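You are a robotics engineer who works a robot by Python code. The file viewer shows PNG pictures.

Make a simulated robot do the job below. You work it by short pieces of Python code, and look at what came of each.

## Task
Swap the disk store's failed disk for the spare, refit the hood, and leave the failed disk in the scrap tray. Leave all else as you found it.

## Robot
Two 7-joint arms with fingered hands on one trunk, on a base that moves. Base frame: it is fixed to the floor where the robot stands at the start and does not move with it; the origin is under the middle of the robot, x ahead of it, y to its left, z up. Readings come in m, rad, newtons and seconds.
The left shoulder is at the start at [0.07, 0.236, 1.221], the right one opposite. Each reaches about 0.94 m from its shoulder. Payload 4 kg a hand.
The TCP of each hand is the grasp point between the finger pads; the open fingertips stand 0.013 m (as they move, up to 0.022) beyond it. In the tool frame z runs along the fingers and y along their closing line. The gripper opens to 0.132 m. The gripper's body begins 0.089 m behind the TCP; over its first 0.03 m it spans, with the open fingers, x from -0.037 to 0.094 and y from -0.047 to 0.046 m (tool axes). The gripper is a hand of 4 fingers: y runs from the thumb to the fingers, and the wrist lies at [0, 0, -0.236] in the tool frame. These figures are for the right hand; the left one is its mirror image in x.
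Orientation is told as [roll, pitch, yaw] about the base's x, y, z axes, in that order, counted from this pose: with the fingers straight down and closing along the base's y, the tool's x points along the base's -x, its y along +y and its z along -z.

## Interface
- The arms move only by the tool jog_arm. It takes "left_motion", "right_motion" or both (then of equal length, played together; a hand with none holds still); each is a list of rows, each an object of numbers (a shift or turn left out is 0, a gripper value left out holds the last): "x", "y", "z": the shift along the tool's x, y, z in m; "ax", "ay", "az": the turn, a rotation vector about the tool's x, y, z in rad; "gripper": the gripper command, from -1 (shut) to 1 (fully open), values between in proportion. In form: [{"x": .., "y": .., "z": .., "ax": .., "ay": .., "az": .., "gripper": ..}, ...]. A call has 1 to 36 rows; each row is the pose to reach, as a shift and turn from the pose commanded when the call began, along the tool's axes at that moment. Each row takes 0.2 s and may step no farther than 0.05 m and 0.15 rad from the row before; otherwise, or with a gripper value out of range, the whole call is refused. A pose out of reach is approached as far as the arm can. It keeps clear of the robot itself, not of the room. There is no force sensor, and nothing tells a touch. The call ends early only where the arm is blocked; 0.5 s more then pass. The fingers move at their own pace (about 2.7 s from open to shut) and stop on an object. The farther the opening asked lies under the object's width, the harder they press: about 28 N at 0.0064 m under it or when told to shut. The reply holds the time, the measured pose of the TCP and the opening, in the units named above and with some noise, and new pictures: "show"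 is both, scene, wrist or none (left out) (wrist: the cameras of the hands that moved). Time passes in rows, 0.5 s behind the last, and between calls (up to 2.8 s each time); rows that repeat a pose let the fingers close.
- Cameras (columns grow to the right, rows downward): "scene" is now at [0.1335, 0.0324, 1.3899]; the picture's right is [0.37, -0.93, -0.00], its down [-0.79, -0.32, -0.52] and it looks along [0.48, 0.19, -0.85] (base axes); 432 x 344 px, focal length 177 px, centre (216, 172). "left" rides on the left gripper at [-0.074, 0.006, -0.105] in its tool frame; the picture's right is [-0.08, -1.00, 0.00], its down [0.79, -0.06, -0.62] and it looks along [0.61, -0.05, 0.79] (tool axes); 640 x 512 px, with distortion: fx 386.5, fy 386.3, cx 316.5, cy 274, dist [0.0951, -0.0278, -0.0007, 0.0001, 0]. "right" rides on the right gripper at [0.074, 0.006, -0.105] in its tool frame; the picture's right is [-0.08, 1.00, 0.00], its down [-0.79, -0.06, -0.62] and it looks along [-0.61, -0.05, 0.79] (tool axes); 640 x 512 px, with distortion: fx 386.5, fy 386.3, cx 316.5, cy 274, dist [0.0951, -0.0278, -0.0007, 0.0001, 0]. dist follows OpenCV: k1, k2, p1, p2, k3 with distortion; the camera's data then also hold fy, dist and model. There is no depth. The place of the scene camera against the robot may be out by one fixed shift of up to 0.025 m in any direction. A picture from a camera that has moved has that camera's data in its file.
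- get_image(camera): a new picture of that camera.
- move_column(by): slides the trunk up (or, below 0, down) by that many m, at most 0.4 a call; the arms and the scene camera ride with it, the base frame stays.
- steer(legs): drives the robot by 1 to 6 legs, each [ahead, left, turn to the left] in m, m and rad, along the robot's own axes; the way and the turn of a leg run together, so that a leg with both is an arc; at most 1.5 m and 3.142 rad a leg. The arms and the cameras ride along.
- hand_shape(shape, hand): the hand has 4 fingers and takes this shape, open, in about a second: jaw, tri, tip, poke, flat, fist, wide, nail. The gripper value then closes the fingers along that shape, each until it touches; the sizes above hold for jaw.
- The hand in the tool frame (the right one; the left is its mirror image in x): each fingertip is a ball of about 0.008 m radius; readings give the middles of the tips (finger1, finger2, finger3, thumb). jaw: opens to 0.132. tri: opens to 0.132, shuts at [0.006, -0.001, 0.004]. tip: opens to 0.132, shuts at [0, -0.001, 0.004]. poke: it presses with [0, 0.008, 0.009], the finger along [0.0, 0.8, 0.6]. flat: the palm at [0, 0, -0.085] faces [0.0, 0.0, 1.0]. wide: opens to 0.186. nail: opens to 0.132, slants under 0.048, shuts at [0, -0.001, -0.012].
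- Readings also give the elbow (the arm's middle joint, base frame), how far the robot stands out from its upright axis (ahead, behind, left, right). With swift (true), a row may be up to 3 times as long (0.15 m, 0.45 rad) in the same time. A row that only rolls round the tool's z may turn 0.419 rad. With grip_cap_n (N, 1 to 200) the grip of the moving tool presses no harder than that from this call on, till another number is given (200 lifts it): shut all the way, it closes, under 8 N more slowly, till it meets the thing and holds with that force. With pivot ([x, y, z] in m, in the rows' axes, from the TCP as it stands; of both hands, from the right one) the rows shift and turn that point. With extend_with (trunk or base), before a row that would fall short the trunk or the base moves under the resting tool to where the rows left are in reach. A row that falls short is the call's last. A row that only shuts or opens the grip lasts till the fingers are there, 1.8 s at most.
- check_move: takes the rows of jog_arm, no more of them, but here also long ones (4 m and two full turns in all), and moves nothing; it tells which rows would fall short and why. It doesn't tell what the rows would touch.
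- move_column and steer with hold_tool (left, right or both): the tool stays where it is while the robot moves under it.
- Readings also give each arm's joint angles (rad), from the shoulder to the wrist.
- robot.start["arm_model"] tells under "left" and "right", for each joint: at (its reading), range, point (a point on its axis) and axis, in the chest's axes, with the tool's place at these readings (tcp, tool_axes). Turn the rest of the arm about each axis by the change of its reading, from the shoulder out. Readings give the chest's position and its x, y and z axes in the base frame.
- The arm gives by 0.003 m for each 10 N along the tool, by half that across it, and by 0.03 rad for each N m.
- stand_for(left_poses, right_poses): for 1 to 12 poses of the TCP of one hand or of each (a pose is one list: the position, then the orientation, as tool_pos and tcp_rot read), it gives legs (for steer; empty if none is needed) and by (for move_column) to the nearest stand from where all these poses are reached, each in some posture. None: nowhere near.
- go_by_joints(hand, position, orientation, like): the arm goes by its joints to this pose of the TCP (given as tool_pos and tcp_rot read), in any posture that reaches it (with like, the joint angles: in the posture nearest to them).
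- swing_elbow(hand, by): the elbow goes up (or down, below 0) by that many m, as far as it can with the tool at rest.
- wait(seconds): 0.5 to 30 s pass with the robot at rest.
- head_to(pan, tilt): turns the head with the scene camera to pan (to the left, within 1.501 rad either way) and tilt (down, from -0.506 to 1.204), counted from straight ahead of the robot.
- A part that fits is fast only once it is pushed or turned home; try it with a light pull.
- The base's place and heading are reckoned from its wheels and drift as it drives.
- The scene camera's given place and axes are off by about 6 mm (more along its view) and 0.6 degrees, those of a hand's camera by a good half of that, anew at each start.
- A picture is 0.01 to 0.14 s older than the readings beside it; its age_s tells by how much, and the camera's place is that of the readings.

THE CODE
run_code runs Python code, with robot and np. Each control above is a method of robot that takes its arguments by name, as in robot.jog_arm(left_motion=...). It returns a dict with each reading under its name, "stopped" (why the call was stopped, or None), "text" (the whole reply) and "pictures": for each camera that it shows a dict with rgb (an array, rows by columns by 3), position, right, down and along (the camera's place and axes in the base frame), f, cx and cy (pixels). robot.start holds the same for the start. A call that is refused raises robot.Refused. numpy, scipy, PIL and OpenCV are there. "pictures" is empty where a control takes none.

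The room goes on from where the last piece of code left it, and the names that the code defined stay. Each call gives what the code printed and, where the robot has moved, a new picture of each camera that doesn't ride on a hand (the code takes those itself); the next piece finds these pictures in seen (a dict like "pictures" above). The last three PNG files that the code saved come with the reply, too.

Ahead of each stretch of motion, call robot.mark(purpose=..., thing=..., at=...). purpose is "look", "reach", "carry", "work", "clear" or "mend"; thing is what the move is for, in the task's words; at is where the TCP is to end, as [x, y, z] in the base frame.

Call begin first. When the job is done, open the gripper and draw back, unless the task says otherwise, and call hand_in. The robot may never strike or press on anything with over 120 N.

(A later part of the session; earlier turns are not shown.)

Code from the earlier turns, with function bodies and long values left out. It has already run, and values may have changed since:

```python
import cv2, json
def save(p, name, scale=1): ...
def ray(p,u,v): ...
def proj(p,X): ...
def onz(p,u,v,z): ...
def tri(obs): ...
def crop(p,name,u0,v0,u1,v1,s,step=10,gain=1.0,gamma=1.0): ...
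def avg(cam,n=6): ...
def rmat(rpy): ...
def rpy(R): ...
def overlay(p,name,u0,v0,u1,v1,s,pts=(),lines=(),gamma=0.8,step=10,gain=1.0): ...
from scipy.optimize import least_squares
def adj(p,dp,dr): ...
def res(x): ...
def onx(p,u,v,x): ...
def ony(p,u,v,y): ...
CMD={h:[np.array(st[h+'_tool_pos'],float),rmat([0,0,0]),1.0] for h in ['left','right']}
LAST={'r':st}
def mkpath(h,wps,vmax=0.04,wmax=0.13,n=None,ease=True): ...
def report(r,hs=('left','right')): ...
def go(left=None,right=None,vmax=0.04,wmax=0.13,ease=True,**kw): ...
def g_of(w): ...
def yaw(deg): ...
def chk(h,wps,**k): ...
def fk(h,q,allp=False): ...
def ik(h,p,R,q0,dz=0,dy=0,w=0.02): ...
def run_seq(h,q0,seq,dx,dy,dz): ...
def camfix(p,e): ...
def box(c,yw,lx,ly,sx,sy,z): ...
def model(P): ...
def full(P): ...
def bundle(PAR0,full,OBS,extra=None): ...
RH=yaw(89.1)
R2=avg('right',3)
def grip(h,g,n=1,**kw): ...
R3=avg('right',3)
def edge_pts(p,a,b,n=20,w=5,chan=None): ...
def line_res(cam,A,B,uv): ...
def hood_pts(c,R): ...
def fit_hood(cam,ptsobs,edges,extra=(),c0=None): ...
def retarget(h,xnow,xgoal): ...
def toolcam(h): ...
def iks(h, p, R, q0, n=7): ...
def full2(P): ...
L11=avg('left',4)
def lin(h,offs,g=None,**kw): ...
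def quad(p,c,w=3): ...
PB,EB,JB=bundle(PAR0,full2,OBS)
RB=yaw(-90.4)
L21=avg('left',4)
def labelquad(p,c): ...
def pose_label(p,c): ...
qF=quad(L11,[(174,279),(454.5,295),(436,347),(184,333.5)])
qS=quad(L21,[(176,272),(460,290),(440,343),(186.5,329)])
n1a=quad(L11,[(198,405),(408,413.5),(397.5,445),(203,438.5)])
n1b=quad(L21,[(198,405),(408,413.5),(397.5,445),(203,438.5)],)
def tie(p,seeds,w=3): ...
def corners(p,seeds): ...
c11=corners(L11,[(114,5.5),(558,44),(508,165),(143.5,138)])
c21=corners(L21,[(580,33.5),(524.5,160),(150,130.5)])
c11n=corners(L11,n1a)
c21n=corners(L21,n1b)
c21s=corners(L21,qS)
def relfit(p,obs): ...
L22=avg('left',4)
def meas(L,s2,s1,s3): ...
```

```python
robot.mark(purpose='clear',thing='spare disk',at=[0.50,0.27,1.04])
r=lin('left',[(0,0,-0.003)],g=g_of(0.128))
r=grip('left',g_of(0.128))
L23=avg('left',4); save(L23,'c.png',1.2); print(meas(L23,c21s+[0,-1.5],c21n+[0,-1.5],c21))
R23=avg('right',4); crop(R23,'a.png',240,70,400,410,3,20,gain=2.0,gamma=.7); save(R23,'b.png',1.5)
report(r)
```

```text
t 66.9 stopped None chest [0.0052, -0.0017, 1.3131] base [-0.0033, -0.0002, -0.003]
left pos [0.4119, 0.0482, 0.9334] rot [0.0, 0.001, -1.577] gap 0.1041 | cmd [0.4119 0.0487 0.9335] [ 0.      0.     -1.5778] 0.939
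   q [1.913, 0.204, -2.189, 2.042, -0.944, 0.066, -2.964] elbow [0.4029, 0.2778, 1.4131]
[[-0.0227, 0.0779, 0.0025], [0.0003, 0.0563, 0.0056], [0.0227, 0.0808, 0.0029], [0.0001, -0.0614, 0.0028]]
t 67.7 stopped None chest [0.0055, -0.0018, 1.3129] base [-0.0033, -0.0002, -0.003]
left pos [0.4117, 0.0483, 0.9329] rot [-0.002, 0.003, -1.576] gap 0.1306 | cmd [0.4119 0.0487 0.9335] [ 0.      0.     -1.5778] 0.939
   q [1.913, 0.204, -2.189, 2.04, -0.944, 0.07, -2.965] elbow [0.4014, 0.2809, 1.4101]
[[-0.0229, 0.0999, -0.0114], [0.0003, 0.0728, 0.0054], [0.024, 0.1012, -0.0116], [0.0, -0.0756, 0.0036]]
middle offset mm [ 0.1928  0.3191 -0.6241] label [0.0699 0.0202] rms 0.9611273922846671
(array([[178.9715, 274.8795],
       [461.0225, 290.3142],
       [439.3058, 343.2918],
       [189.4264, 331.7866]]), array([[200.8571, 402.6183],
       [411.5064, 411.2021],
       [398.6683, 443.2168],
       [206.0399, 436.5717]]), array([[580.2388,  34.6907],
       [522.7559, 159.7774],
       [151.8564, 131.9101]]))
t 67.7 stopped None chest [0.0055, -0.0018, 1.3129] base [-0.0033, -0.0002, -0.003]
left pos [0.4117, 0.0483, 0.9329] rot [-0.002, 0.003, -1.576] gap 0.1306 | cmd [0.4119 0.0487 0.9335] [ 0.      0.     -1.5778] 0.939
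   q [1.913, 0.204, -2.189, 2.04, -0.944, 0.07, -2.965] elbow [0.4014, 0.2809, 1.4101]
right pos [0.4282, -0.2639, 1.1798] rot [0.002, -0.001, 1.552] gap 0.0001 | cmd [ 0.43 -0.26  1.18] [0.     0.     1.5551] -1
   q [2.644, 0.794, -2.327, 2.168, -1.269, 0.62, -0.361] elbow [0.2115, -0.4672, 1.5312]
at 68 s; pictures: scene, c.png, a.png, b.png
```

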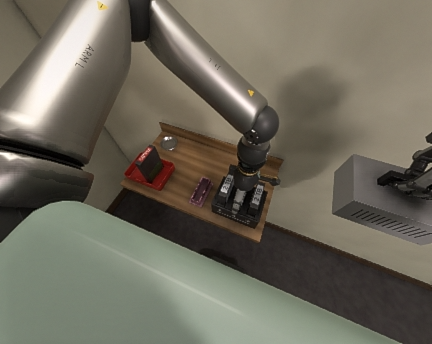

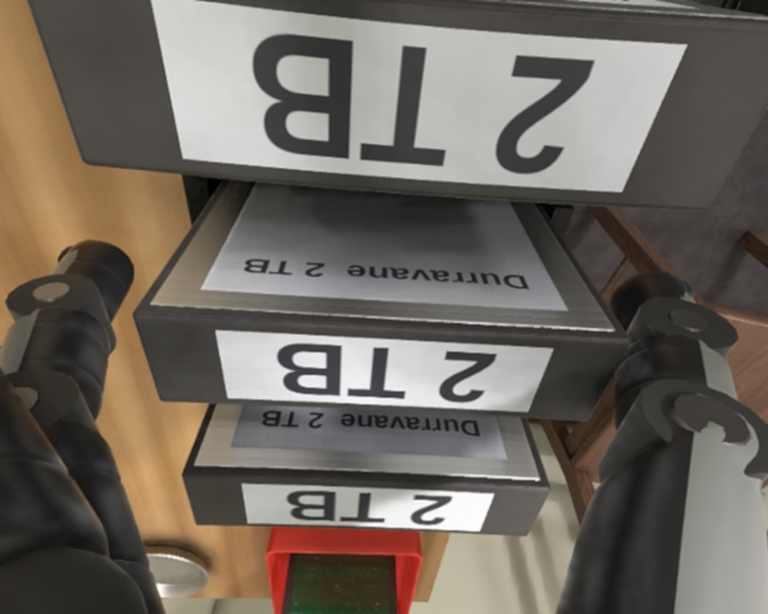

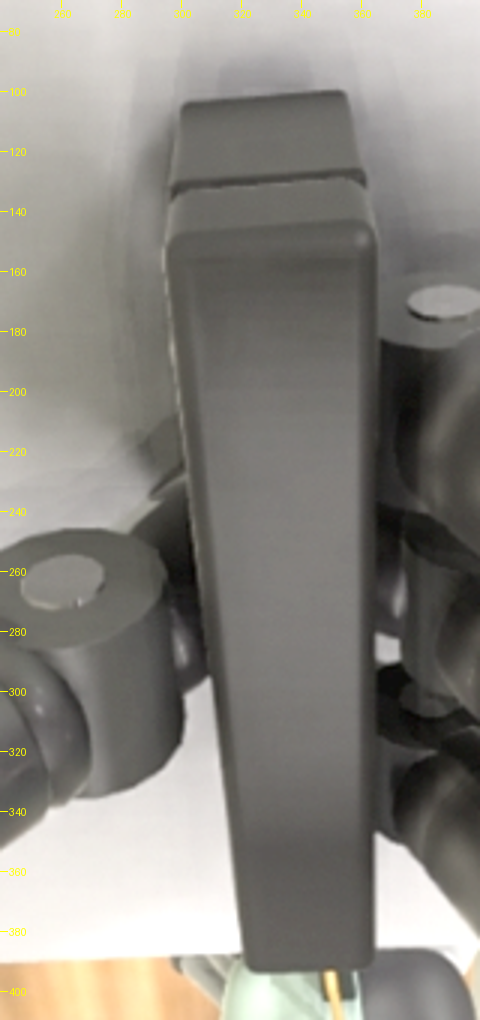

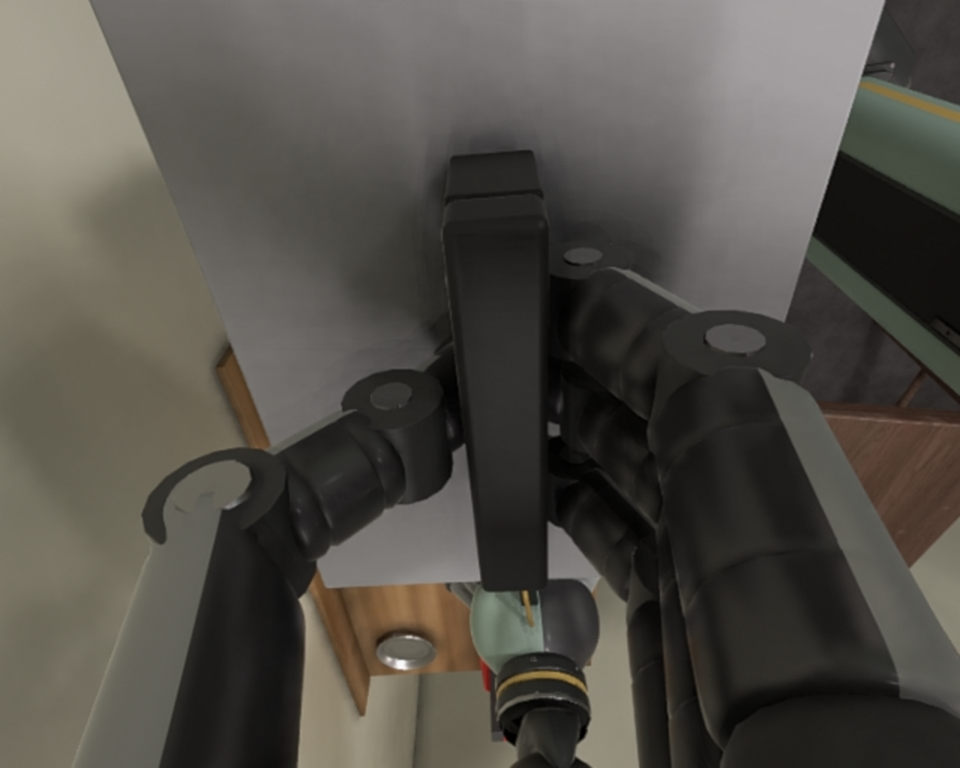

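```python
LX,LY,HH,HB=PB['hlx'],PB['hly'],PB['bz']-PB['hz'],PB['hz']-PB['hzb']
def hood_pts(c,R):
    M={}
    for n,(sx,sy) in dict(NR=(-1,-1),NL=(-1,1),FR=(1,-1),FL=(1,1)).items():
        M['bar'+n]=c+R@[sx*PB['bw']/2,sy*PB['bl']/2,0]; M['foot'+n]=c+R@[sx*PB['bw']/2,sy*PB['bl']/2,-HH]
        M['hood'+n]=c+R@[sx*LX/2,sy*LY/2,-HH]; M['hoodb'+n]=c+R@[sx*LX/2,sy*LY/2,-HH-HB]
    return M
for RR in (R2,R3):
    d=np.array([3,0]) if RR is R2 else np.zeros(2)
    x3=fit_hood(camfix(RR,EB['right']),[(n,u+d[0],v+(-1 if RR is R2 else 0)) for n,u,v in [('barFR',270,130),('barNR',331.5,126),('barFL',304,362),('barNL',343,360),('footFR',278,95),('footNR',327,91)]],
  [('hoodFR','hoodFL',(67,10),(156,235)),('hoodNR','hoodNL',(526,10),(494,145)),('hoodFL','hoodNL',(215,370),(258,368)),('hoodFL','hoodNL',(352,363),(385,361))],c0=[0.41,0.047,1.0])
HOODOBS=[('barFR',293.5,149.5),('barNR',365.5,144),('barFL',320.5,394.5),('barNL',364.5,393),('footFR',299.5,103),('footNR',355,99)]
HOODEDG=[('hoodFR','hoodFL',(64,10),(150,220)),('hoodNR','hoodNL',(586,10),(532,190)),('hoodFL','hoodNL',(228,390),(295,389)),('hoodFL','hoodNL',(368,387),(392,386))]
x23=fit_hood(camfix(R23,EB['right']),HOODOBS,HOODEDG,c0=[0.425,-0.26,1.2])
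XSEAT=np.r_[PB['hx'],PB['hy'],PB['bz'],0,0,PB['hyaw']]; print(XSEAT)
xg=XSEAT.copy(); xg[2]+=0.10
pH,RHo=retarget('right',x23,xg); print(pH,np.degrees(rpy(RHo)))
WL=[((0.4119,0.0487,0.985),RB),((0.42,0.09,1.03),yaw(-70)),((0.46,0.21,1.05),yaw(-10)),((0.50,0.28,1.04),yaw(55))]
rl,cl=mkpath('left',WL,0.04,0.135); print(len(rl),robot.check_move(left_motion=rl)['text'])
WR=[((0.415,-0.02,pH[2]+0.012),RHo),(pH,RHo)]
rr,cr=mkpath('right',WR,0.03,0.135); print(len(rr),robot.check_move(right_motion=rr)['text'])
```

```text
hood bar top [0.4105 0.0465 1.0026] rot deg [ 0.1022 -0.1568 -0.7493] rms 0.3140526296954737
hood bar top [0.4108 0.0464 1.0026] rot deg [ 0.1967 -0.1904 -0.9273] rms 0.30510073943299704
hood bar top [ 0.4202 -0.266   1.1999] rot deg [ 0.1959  0.9434 -1.1016] rms 0.6395684685517166
[ 0.4101  0.0468  1.0022  0.      0.     -0.0144]
[0.4202 0.0528 1.0825] [-0.9446  0.1901 89.3742]
24 every row is in reach
left fingertips at the last pose, as now bent (base frame): [[0.43, 0.357, 1.051], [0.44, 0.322, 1.035], [0.404, 0.319, 1.051], [0.561, 0.237, 1.036]]
11 right hand would fall short: row 9, 10, 11 (row 9: the arm would meet the other arm; short by 0.028 m and 0.0 rad; the last pose is in reach with the trunk moved by -0.3 m; with extend_with the robot looks for a place from which the rows are in reach)
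right fingertips at the last pose, as now bent (base frame): [[0.413, 0.028, 1.077], [0.409, 0.051, 1.077], [0.413, 0.074, 1.077], [0.42, 0.05, 1.083]]
at 68 s; pictures: scene
```

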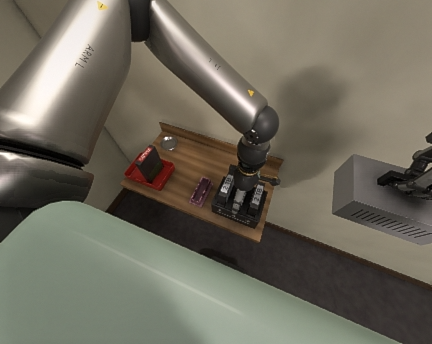

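```python
pH=np.array([0.4194,0.0494,1.0825])
WR=[((0.42,-0.02,pH[2]+0.012),RHo),(pH,RHo)]
rr,cr=mkpath('right',WR,0.028,0.135)
rr=[dict(x=0.,y=0.,z=0.,gripper=-1.0)]*(len(rl)-len(rr))+rr
t=robot.check_move(left_motion=rl,right_motion=rr)['text']; print(t)
if t.startswith('every row'):
    robot.mark(purpose='carry',thing='hood',at=[0.4194,0.0494,0.9825])
    r=robot.jog_arm(left_motion=rl,right_motion=rr); CMD['left']=cl; CMD['right']=cr; LAST['r']=r; report(r)
    L24=avg('left',4); save(L24,'a.png',2)
    R24=avg('right',4); S24=avg('scene',6); crop(S24,'b.png',175,120,305,245,8,gamma=0.7)
    x24=fit_hood(camfix(R24,EB['right']),HOODOBS,HOODEDG,c0=[0.41,0.047,1.1]); crop(R24,'c.png',240,70,400,410,3,20,gain=2.0,gamma=.7)
```

```text
every row is in reach
left fingertips at the last pose, as now bent (base frame): [[0.43, 0.357, 1.051], [0.44, 0.322, 1.035], [0.404, 0.319, 1.051], [0.561, 0.237, 1.036]]
right fingertips at the last pose, as now bent (base frame): [[0.412, 0.024, 1.077], [0.408, 0.047, 1.077], [0.412, 0.07, 1.077], [0.419, 0.047, 1.083]]
t 73.1 stopped None chest [0.0052, 0.0018, 1.312] base [-0.0033, -0.0002, -0.003]
left pos [0.5, 0.2808, 1.0411] rot [0.001, 0.005, 0.958] gap 0.128 | cmd [0.5  0.28 1.04] [0.     0.     0.9599] 0.939
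   q [2.114, 0.827, -2.18, 1.936, -1.262, 0.267, -1.145] elbow [0.298, 0.4753, 1.4254]
right pos [0.4162, 0.0485, 1.0836] rot [-0.011, 0.002, 1.56] gap 0.0001 | cmd [0.4194 0.0494 1.0825] [-0.0165  0.0033  1.5599] -1
   q [2.217, 0.03, -1.974, 1.916, -1.0, 0.471, 0.332] elbow [0.3573, -0.2157, 1.512]
hood bar top [0.4107 0.0479 1.1033] rot deg [-0.2598 -0.142  -0.5792] rms 0.25698947714423703
at 73 s; pictures: scene, a.png, b.png, c.png
```

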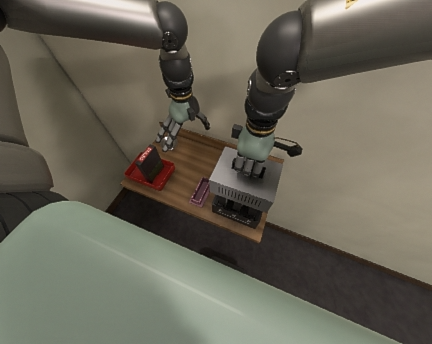

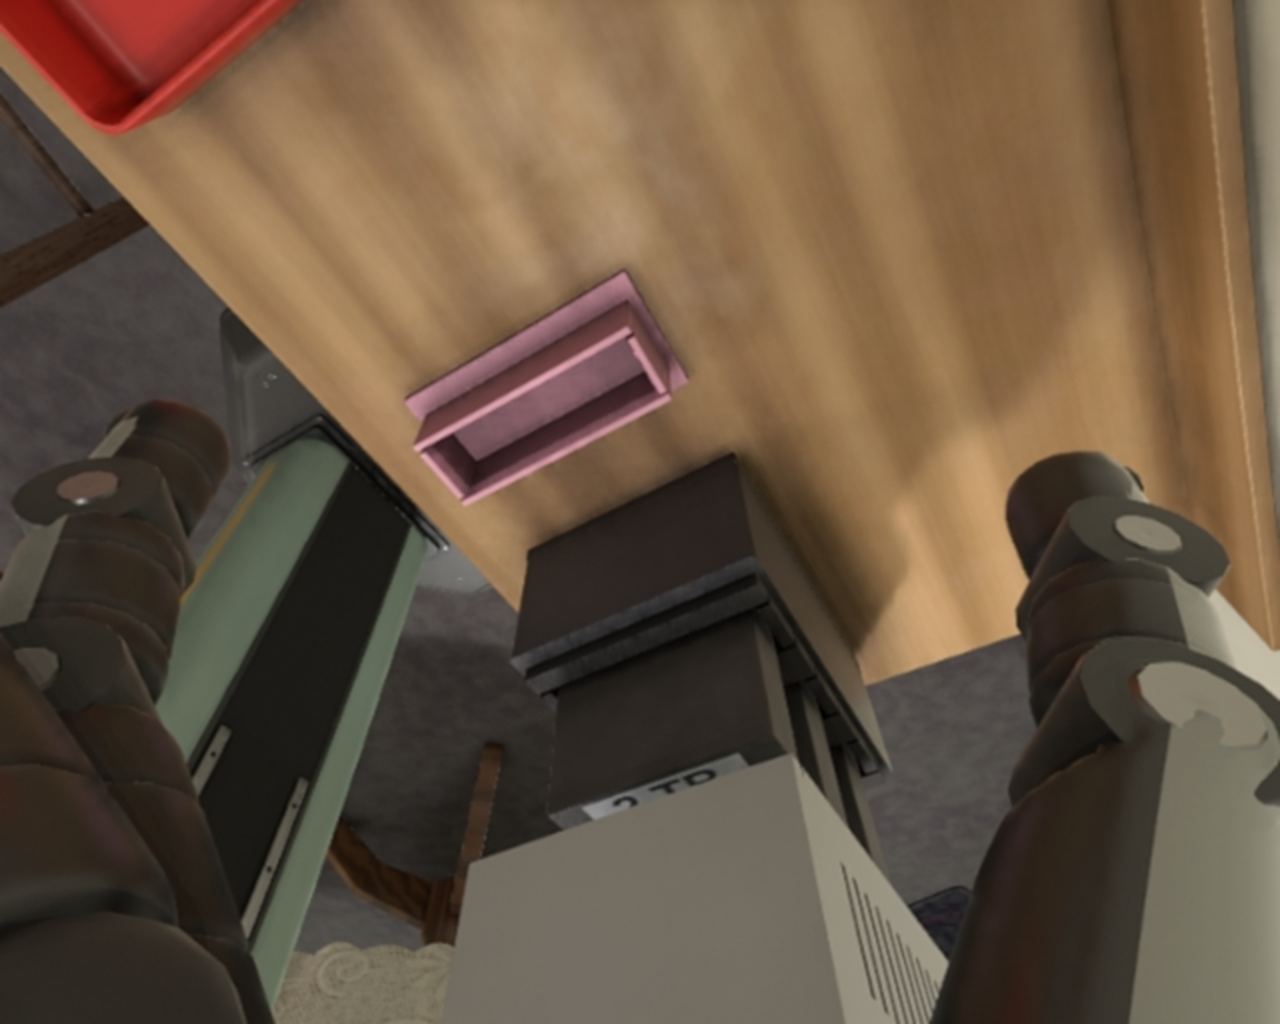

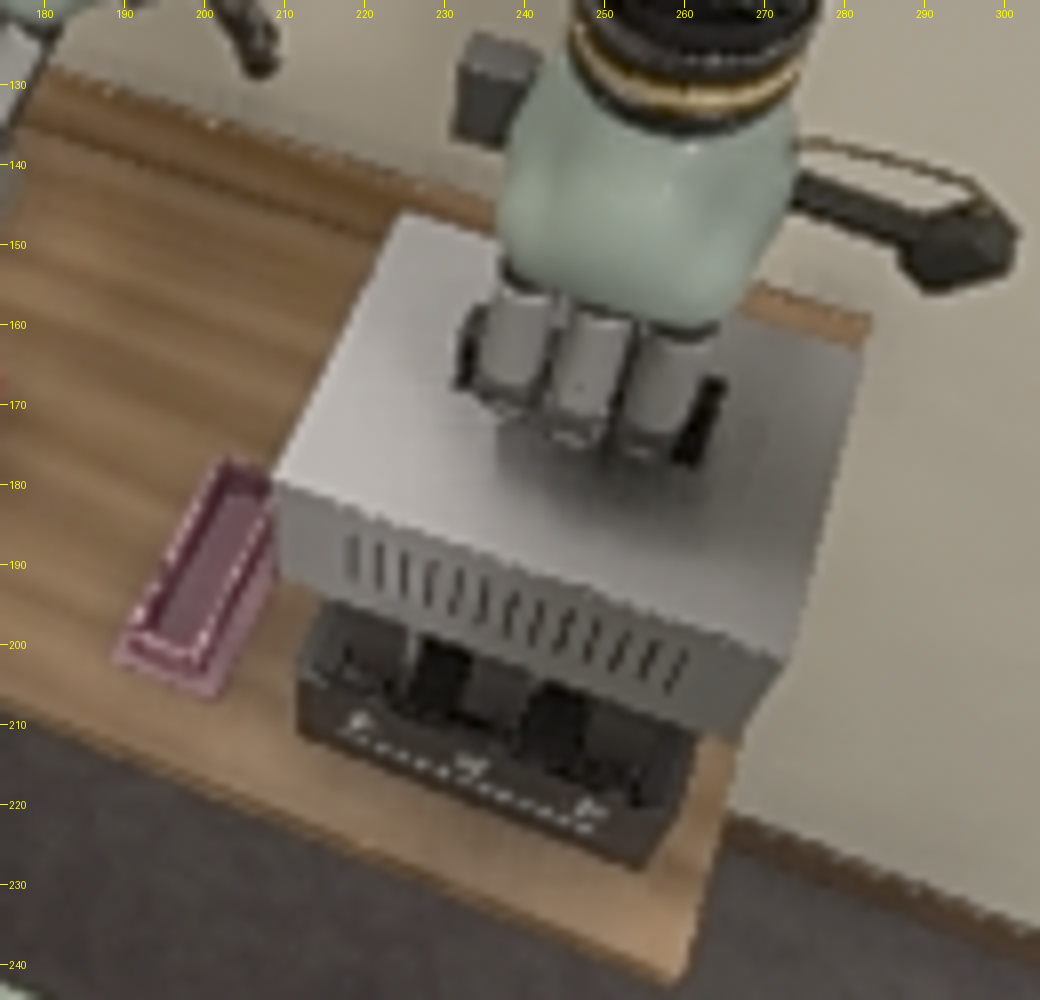

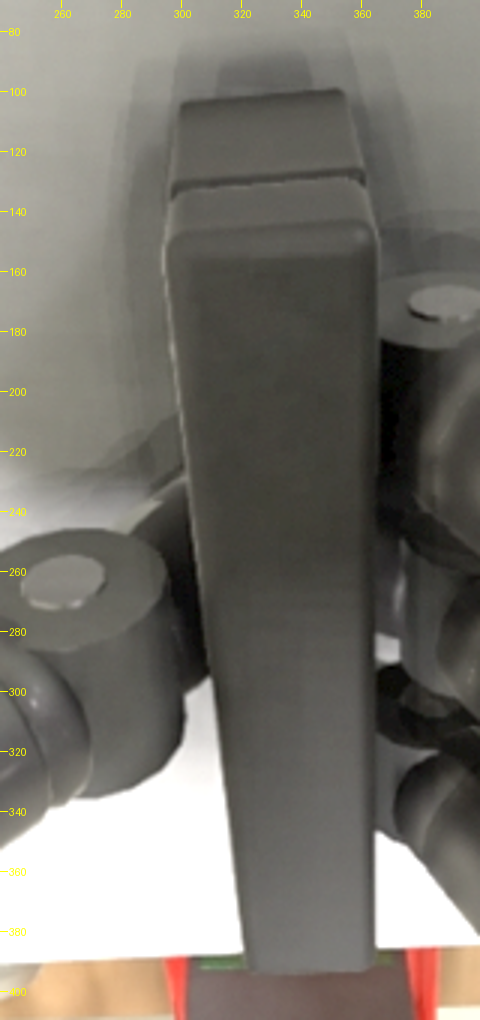

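```python
xg=np.r_[0.4107,0.0464,1.0026+0.016,np.radians([0.1,-0.15,-0.85])]
p,Rr=retarget('right',x24,xg); print(p,np.degrees(rpy(Rr)))
r=go(right=[(p,Rr)],vmax=0.02)
L25=avg('left',4); crop(L25,'a.png',230,210,490,470,5,10,gain=1.3,gamma=.7)
R25=avg('right',4); S25=avg('scene',6); crop(S25,'b.png',185,150,285,240,10,gamma=0.7)
x25=fit_hood(camfix(R25,EB['right']),HOODOBS,HOODEDG,c0=[0.41,0.047,1.02])
```

```text
[0.4195 0.048  0.9978] [-0.9502 -0.17   89.1039]
rows 5
t 74.7 stopped None chest [0.0048, 0.0021, 1.3101] base [-0.0033, -0.0002, -0.003]
right pos [0.4175, 0.0472, 0.9983] rot [-0.017, 0.001, 1.553] gap 0.0001 | cmd [0.4195 0.048  0.9978] [-0.0166 -0.003   1.5552] -1
   q [2.063, -0.023, -2.08, 1.909, -0.937, 0.284, 0.347] elbow [0.3817, -0.202, 1.4618]
hood bar top [0.4099 0.0461 1.0189] rot deg [-0.0713 -0.4964 -1.0814] rms 0.25684681586021996
at 75 s; pictures: scene, a.png, b.png
```

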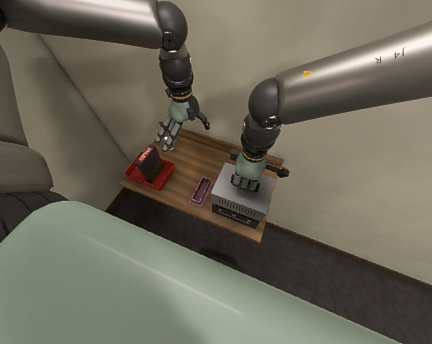

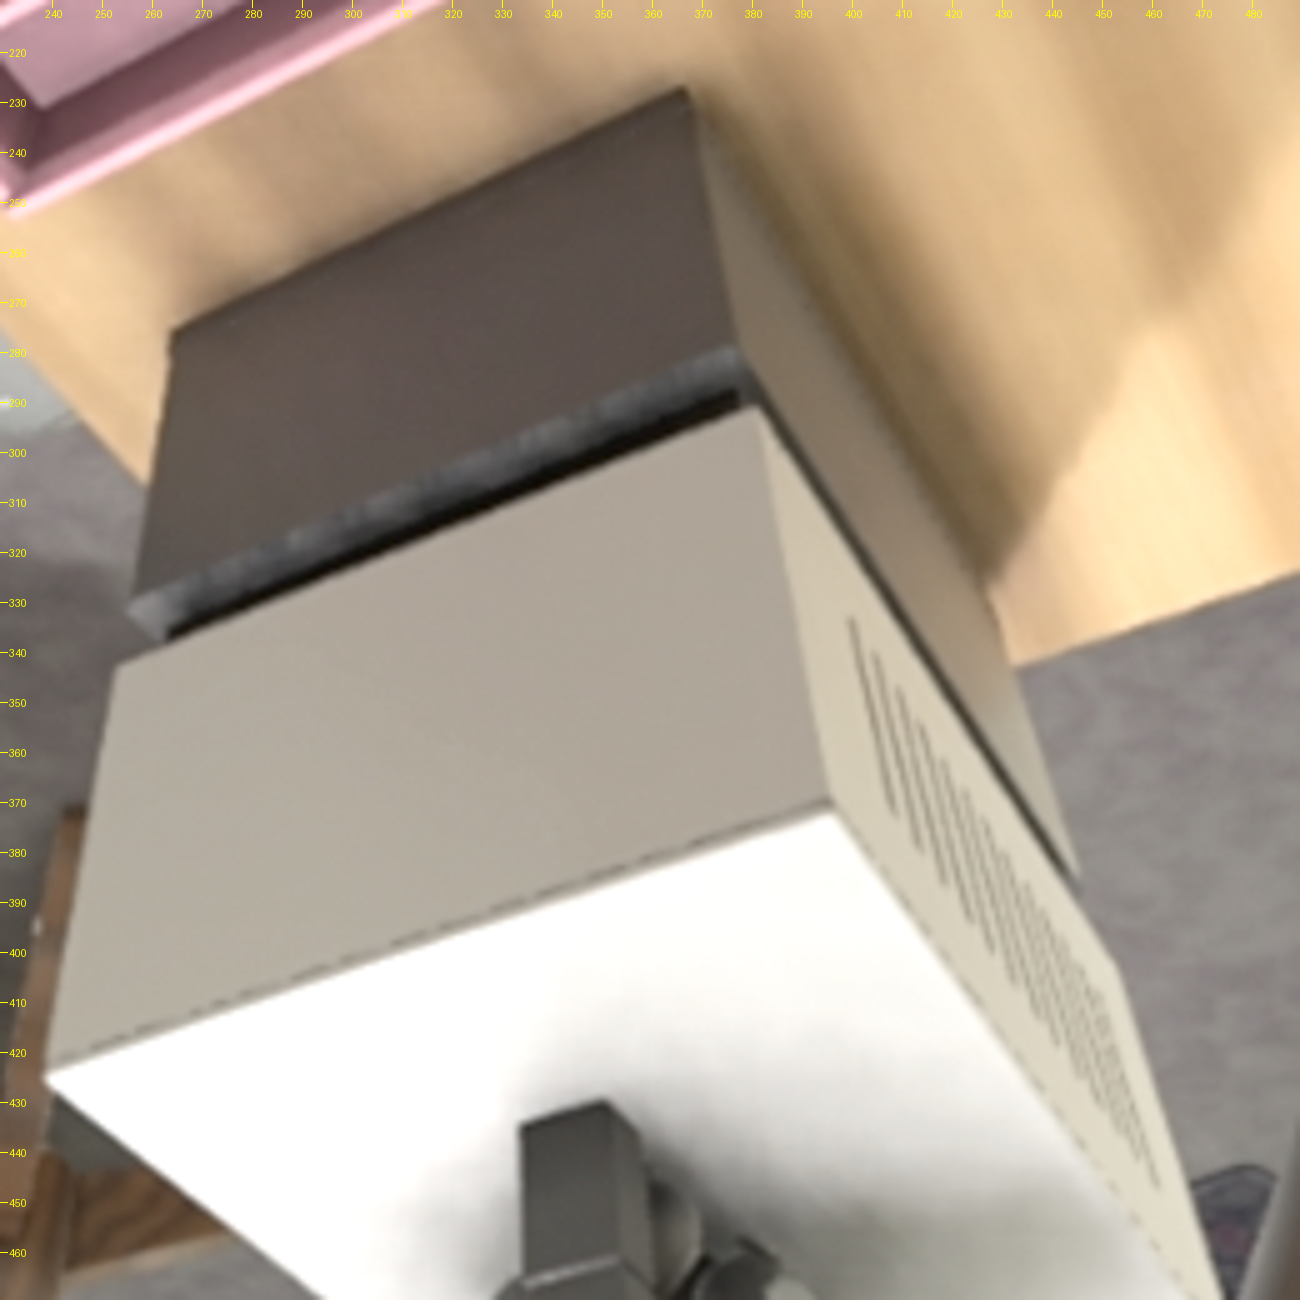

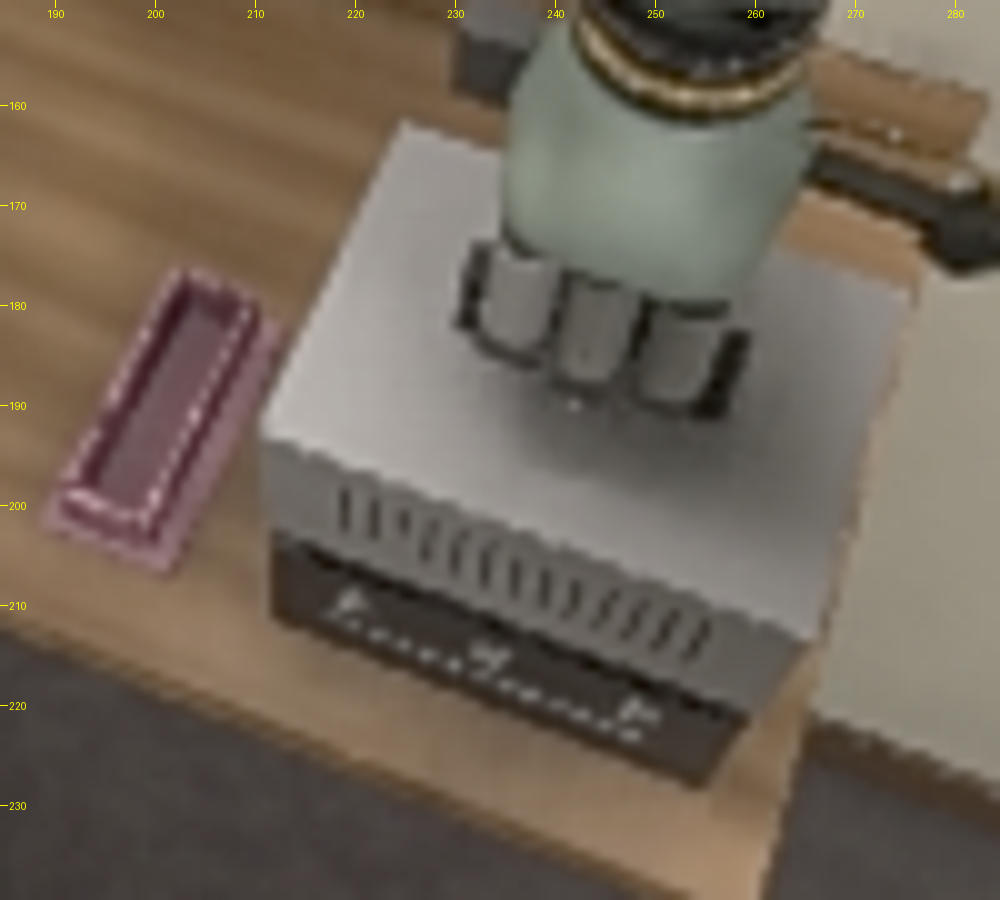

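```python
CL25=camfix(L25,EB['left'])
case=[(254.5,331),(376.5,278),(446,385)]; hb=[(252.5,343),(381,290.3),(453,403)]
for c,h in zip(case,hb):
    a=onz(CL25,*c,PB['hzb']); b=onz(CL25,*h,PB['hzb']+0.0163); print(a,b,b-a)
print([onz(CL25,*c,PB['zt']) for c in [(263.5,275.5),(367,226.5)]])
```

```text
[0.346  0.1356 0.8855] [0.347  0.1368 0.9018] [0.0011 0.0012 0.0163]
[0.4738 0.1347 0.8855] [0.4753 0.1342 0.9018] [ 0.0015 -0.0006  0.0163]
[ 0.4733 -0.0389  0.8855] [ 0.4729 -0.0481  0.9018] [-0.0004 -0.0092  0.0163]
[array([0.3449, 0.1346, 0.7993]), array([0.4739, 0.1324, 0.7993])]
at 75 s; pictures: none, as the robot has not moved
```

```python
robot.mark(purpose='work',thing='hood',at=[0.4189,0.048,0.977])
r=lin('right',[(-0.0006,0,-z) for z in [0.004,0.008,0.012,0.015,0.018,0.0205,0.022]])
L26=avg('left',4); crop(L26,'a.png',230,210,490,470,5,10,gain=1.3,gamma=.7)
R26=avg('right',4); crop(R26,'c.png',240,70,400,430,3,20,gain=2.0,gamma=.7); S26=avg('scene',6); crop(S26,'b.png',185,150,285,240,10,gamma=0.7)
x26=fit_hood(camfix(R26,EB['right']),HOODOBS,HOODEDG,c0=[0.41,0.047,1.0])
```

```text
t 76.3 stopped None chest [0.0048, 0.0015, 1.3114] base [-0.0033, -0.0002, -0.003]
right pos [0.4177, 0.0476, 0.9807] rot [-0.014, -0.001, 1.553] gap 0.0002 | cmd [0.4189 0.048  0.9758] [-0.0166 -0.003   1.5552] -1
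   q [2.025, -0.035, -2.101, 1.89, -0.927, 0.257, 0.337] elbow [0.3908, -0.1959, 1.4524]
[[0.0234, 0.0053, 0.0037], [-0.0001, 0.0099, 0.0043], [-0.0229, 0.0055, 0.0037], [-0.0005, -0.0005, -0.0011]]
hood bar top [0.4092 0.0457 1.0027] rot deg [-0.0811 -0.155  -1.1692] rms 0.2512737664040945
at 76 s; pictures: scene, a.png, c.png, b.png
```

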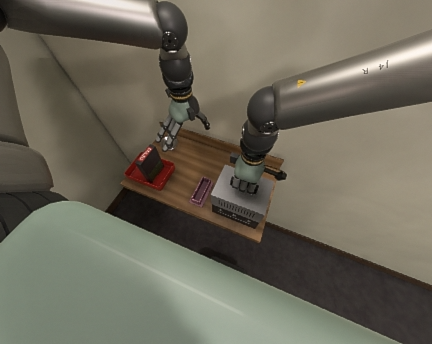

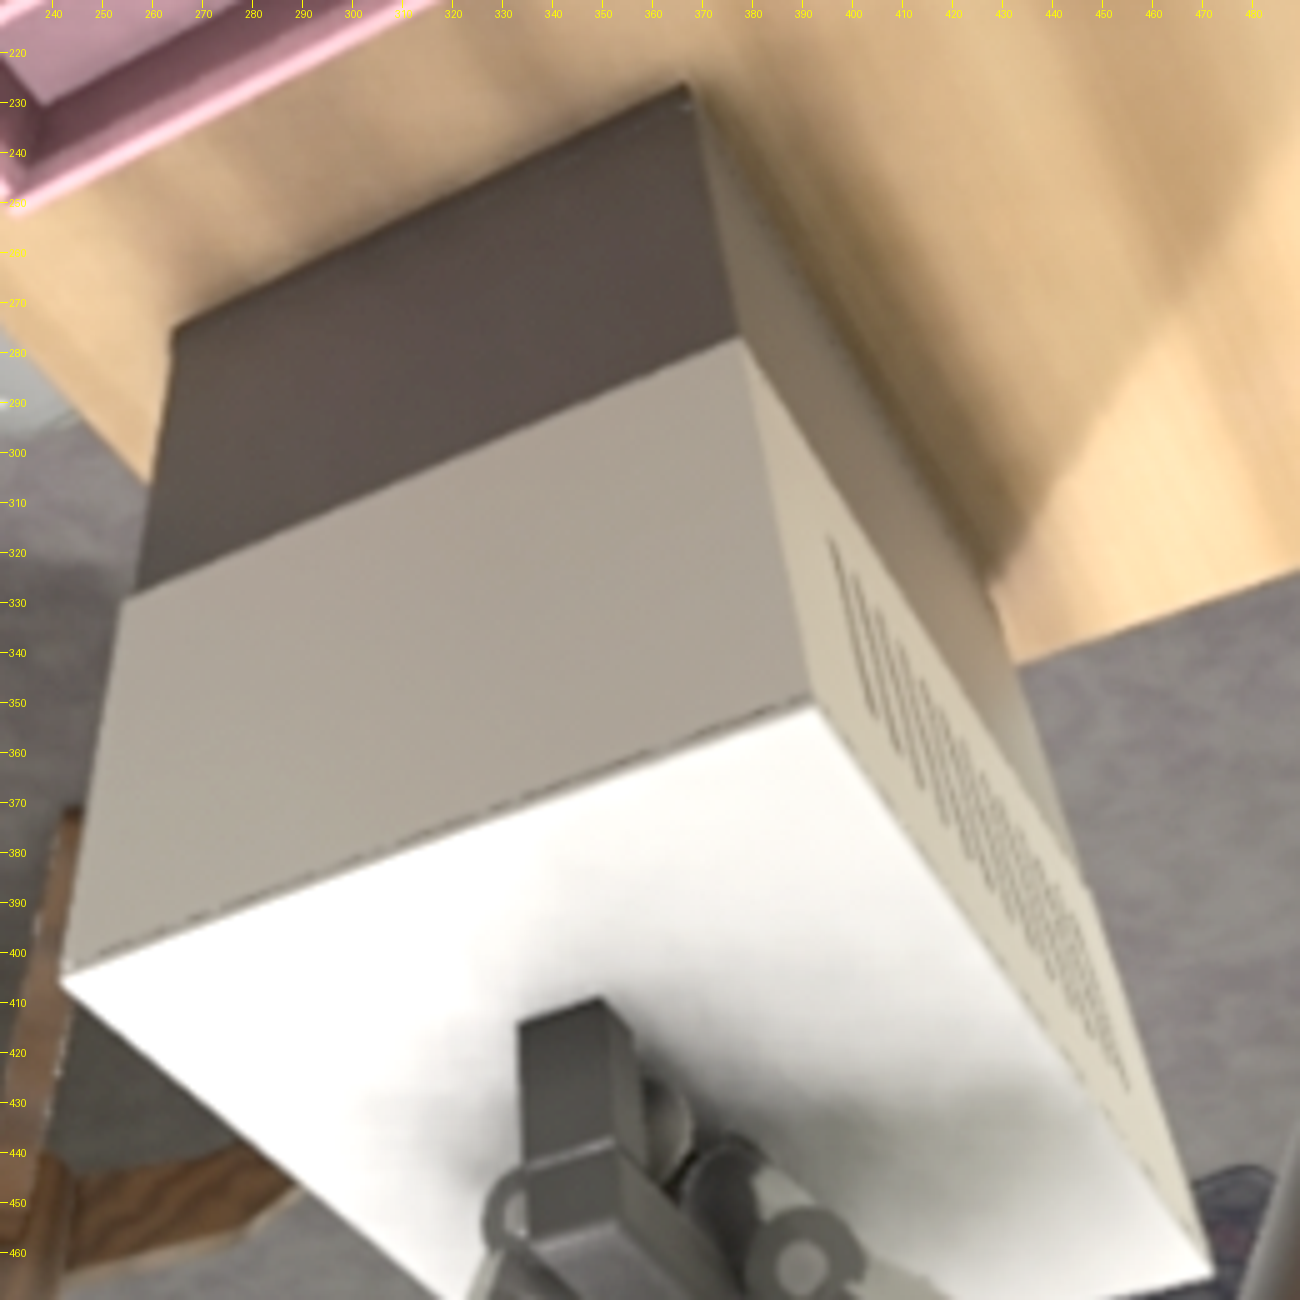

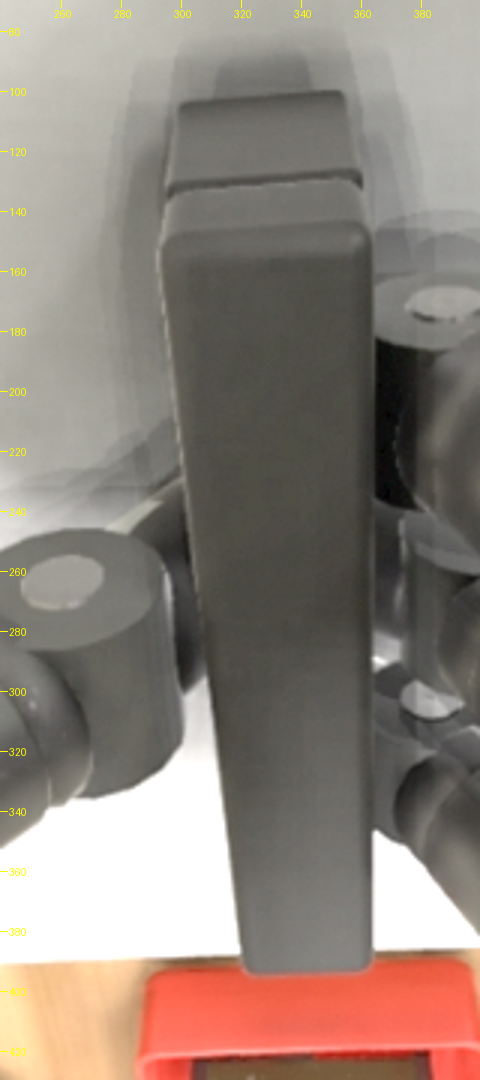

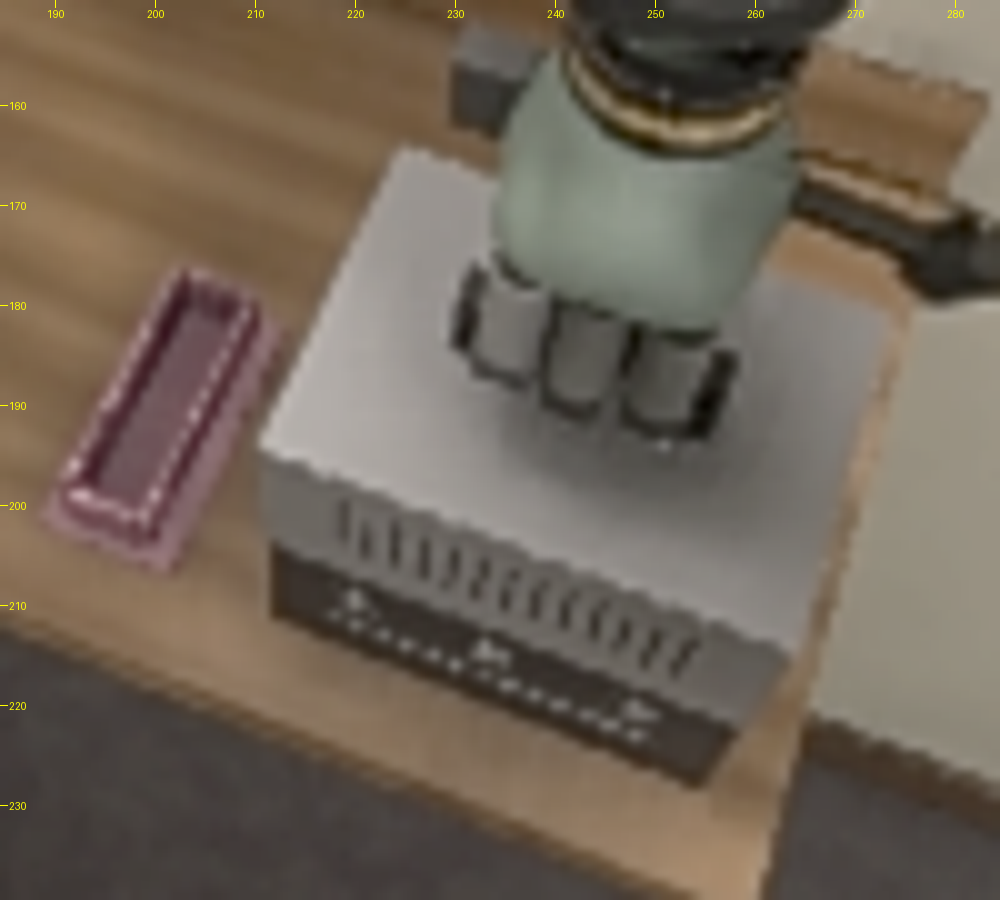

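```python
r=lin('right',[(0,0,z) for z in [0.004,0.007,0.0085]])
L27=avg('left',4); crop(L27,'a.png',230,210,490,470,4,10,gain=1.3,gamma=.7)
R27=avg('right',4); x27=fit_hood(camfix(R27,EB['right']),HOODOBS,HOODEDG,c0=[0.41,0.047,1.0])
def seam(L): return np.r_[edge_pts(L,(270,323),(365,282),3,4)[:,1]-edge_pts(L,(275,270),(360,229),3,4)[:,1], edge_pts(L,(255,400),(380,355),3,3)[:,1]-edge_pts(L,(275,270),(360,229),3,4)[:,1]]
print(seam(L26),seam(L27))
```

```text
t 77.1 stopped None chest [0.0046, 0.0019, 1.3117] base [-0.0033, -0.0002, -0.003]
right pos [0.4181, 0.0476, 0.9812] rot [-0.016, 0.001, 1.553] gap 0.0 | cmd [0.4189 0.048  0.9843] [-0.0166 -0.003   1.5552] -1
   q [2.037, -0.037, -2.107, 1.899, -0.916, 0.257, 0.346] elbow [0.3893, -0.1966, 1.4541]
[[0.0229, 0.0047, 0.0053], [-0.0001, 0.0096, 0.0047], [-0.0231, 0.0048, 0.0051], [-0.0005, -0.0005, -0.0011]]
hood bar top [0.4107 0.0448 1.0025] rot deg [ 0.0528  0.1185 -1.0225] rms 0.3280909126760163
[ 53.5785  53.6646  53.6072 131.2102 128.8777 126.5129] [ 53.6178  53.6935  53.7753 131.4945 129.0678 127.0579]
at 77 s; pictures: scene, a.png
```

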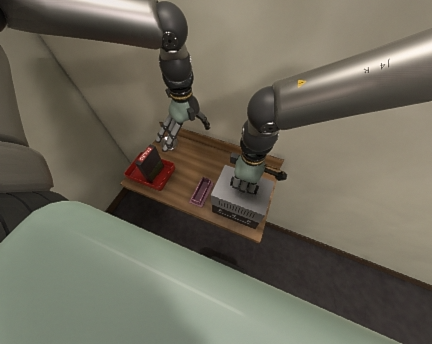

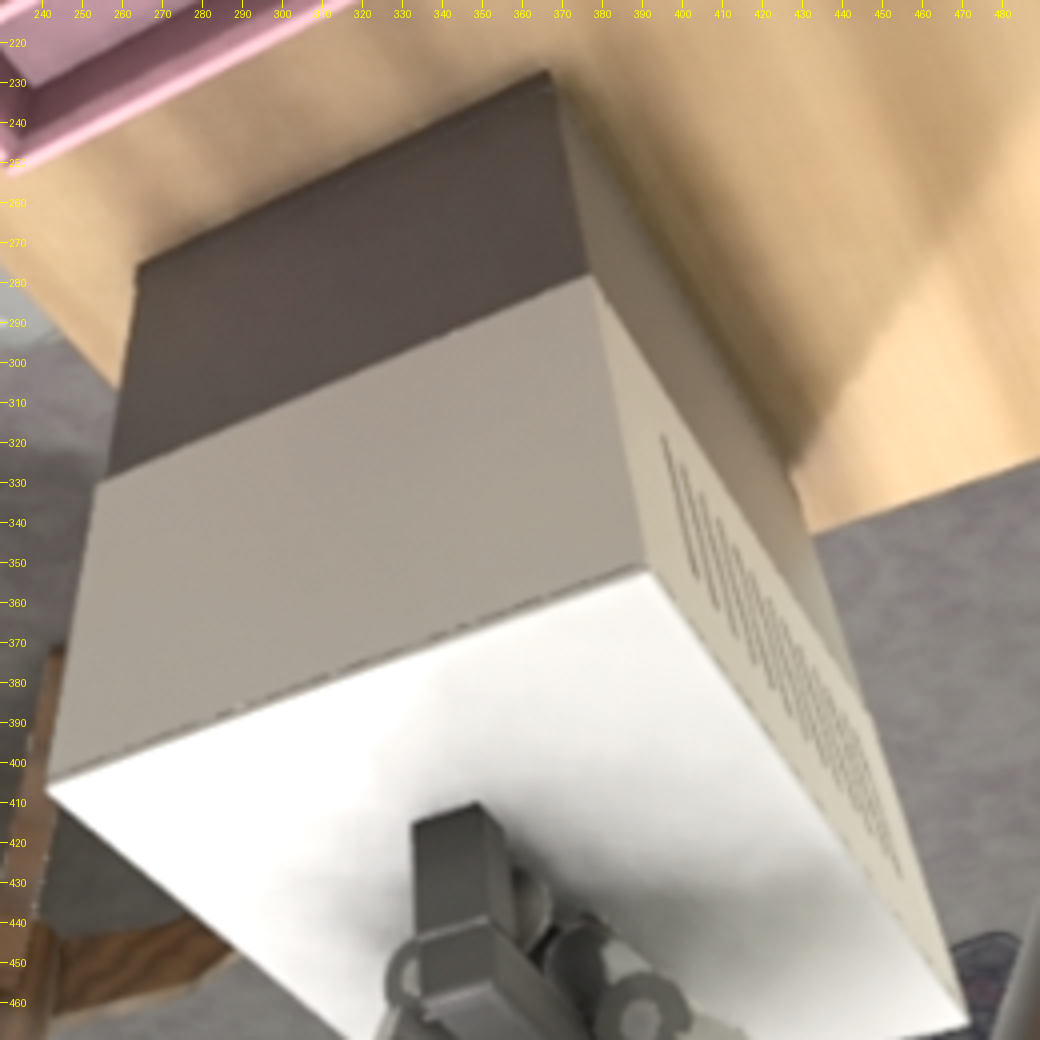

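```python
robot.mark(purpose='clear',thing='hood',at=[0.41,-0.10,1.13])
r=lin('right',[(0,0,-0.002)],g=g_of(0.066))
r=grip('right',g_of(0.066))
if r['right_finger_gap']>0.055:
    r=go(right=[((0.415,0.047,1.04),None,g_of(0.08)),((0.41,-0.10,1.13),RH,1.0)],left=[((0.49,0.29,1.08),None),((0.47,0.31,1.14),None,1.0)],vmax=0.035)
L28=avg('left',4); save(L28,'a.png',1.5)
R28=avg('right',4); save(R28,'c.png',1.5)
S28=avg('scene',8); crop(S28,'b.png',110,110,295,250,7,gamma=0.75)
```

```text
t 77.9 stopped None chest [0.0042, 0.0018, 1.312] base [-0.0033, -0.0002, -0.003]
right pos [0.4181, 0.0476, 0.9807] rot [-0.022, 0.0, 1.552] gap 0.0038 | cmd [0.4189 0.048  0.9823] [-0.0166 -0.003   1.5552] 0.0
   q [2.035, -0.038, -2.107, 1.901, -0.918, 0.25, 0.349] elbow [0.3863, -0.1938, 1.4539]
[[0.0226, 0.0063, 0.0042], [-0.0002, 0.01, 0.0034], [-0.0228, 0.0059, 0.0032], [0.0002, -0.0042, 0.0001]]
t 78.7 stopped None chest [0.0041, 0.0014, 1.312] base [-0.0033, -0.0002, -0.003]
right pos [0.4158, 0.0464, 0.9825] rot [-0.014, 0.002, 1.553] gap 0.056 | cmd [0.4189 0.048  0.9823] [-0.0166 -0.003   1.5552] 0.0
   q [2.035, -0.037, -2.105, 1.897, -0.92, 0.26, 0.346] elbow [0.3885, -0.1972, 1.4539]
[[0.0227, 0.0345, 0.0057], [-0.001, 0.0485, 0.0041], [-0.0233, 0.035, 0.0052], [0.0, -0.0365, 0.0037]]
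rows 9
t 81.8 stopped None chest [0.0046, 0.0012, 1.3102] base [-0.0033, -0.0002, -0.003]
left pos [0.4684, 0.3098, 1.141] rot [0.001, 0.005, 0.956] gap 0.1317 | cmd [0.47 0.31 1.14] [0.     0.     0.9599] 1.0
   q [2.456, 0.88, -2.285, 2.009, -1.368, 0.482, -1.203] elbow [0.2389, 0.4884, 1.482]
right pos [0.4075, -0.1018, 1.1284] rot [0.0, -0.004, 1.553] gap 0.1318 | cmd [ 0.41 -0.1   1.13] [0.     0.     1.5551] 1.0
   q [2.389, 0.461, -2.063, 2.213, -1.059, 0.522, 0.154] elbow [0.303, -0.3659, 1.5384]
at 82 s; pictures: scene, a.png, c.png, b.png
```

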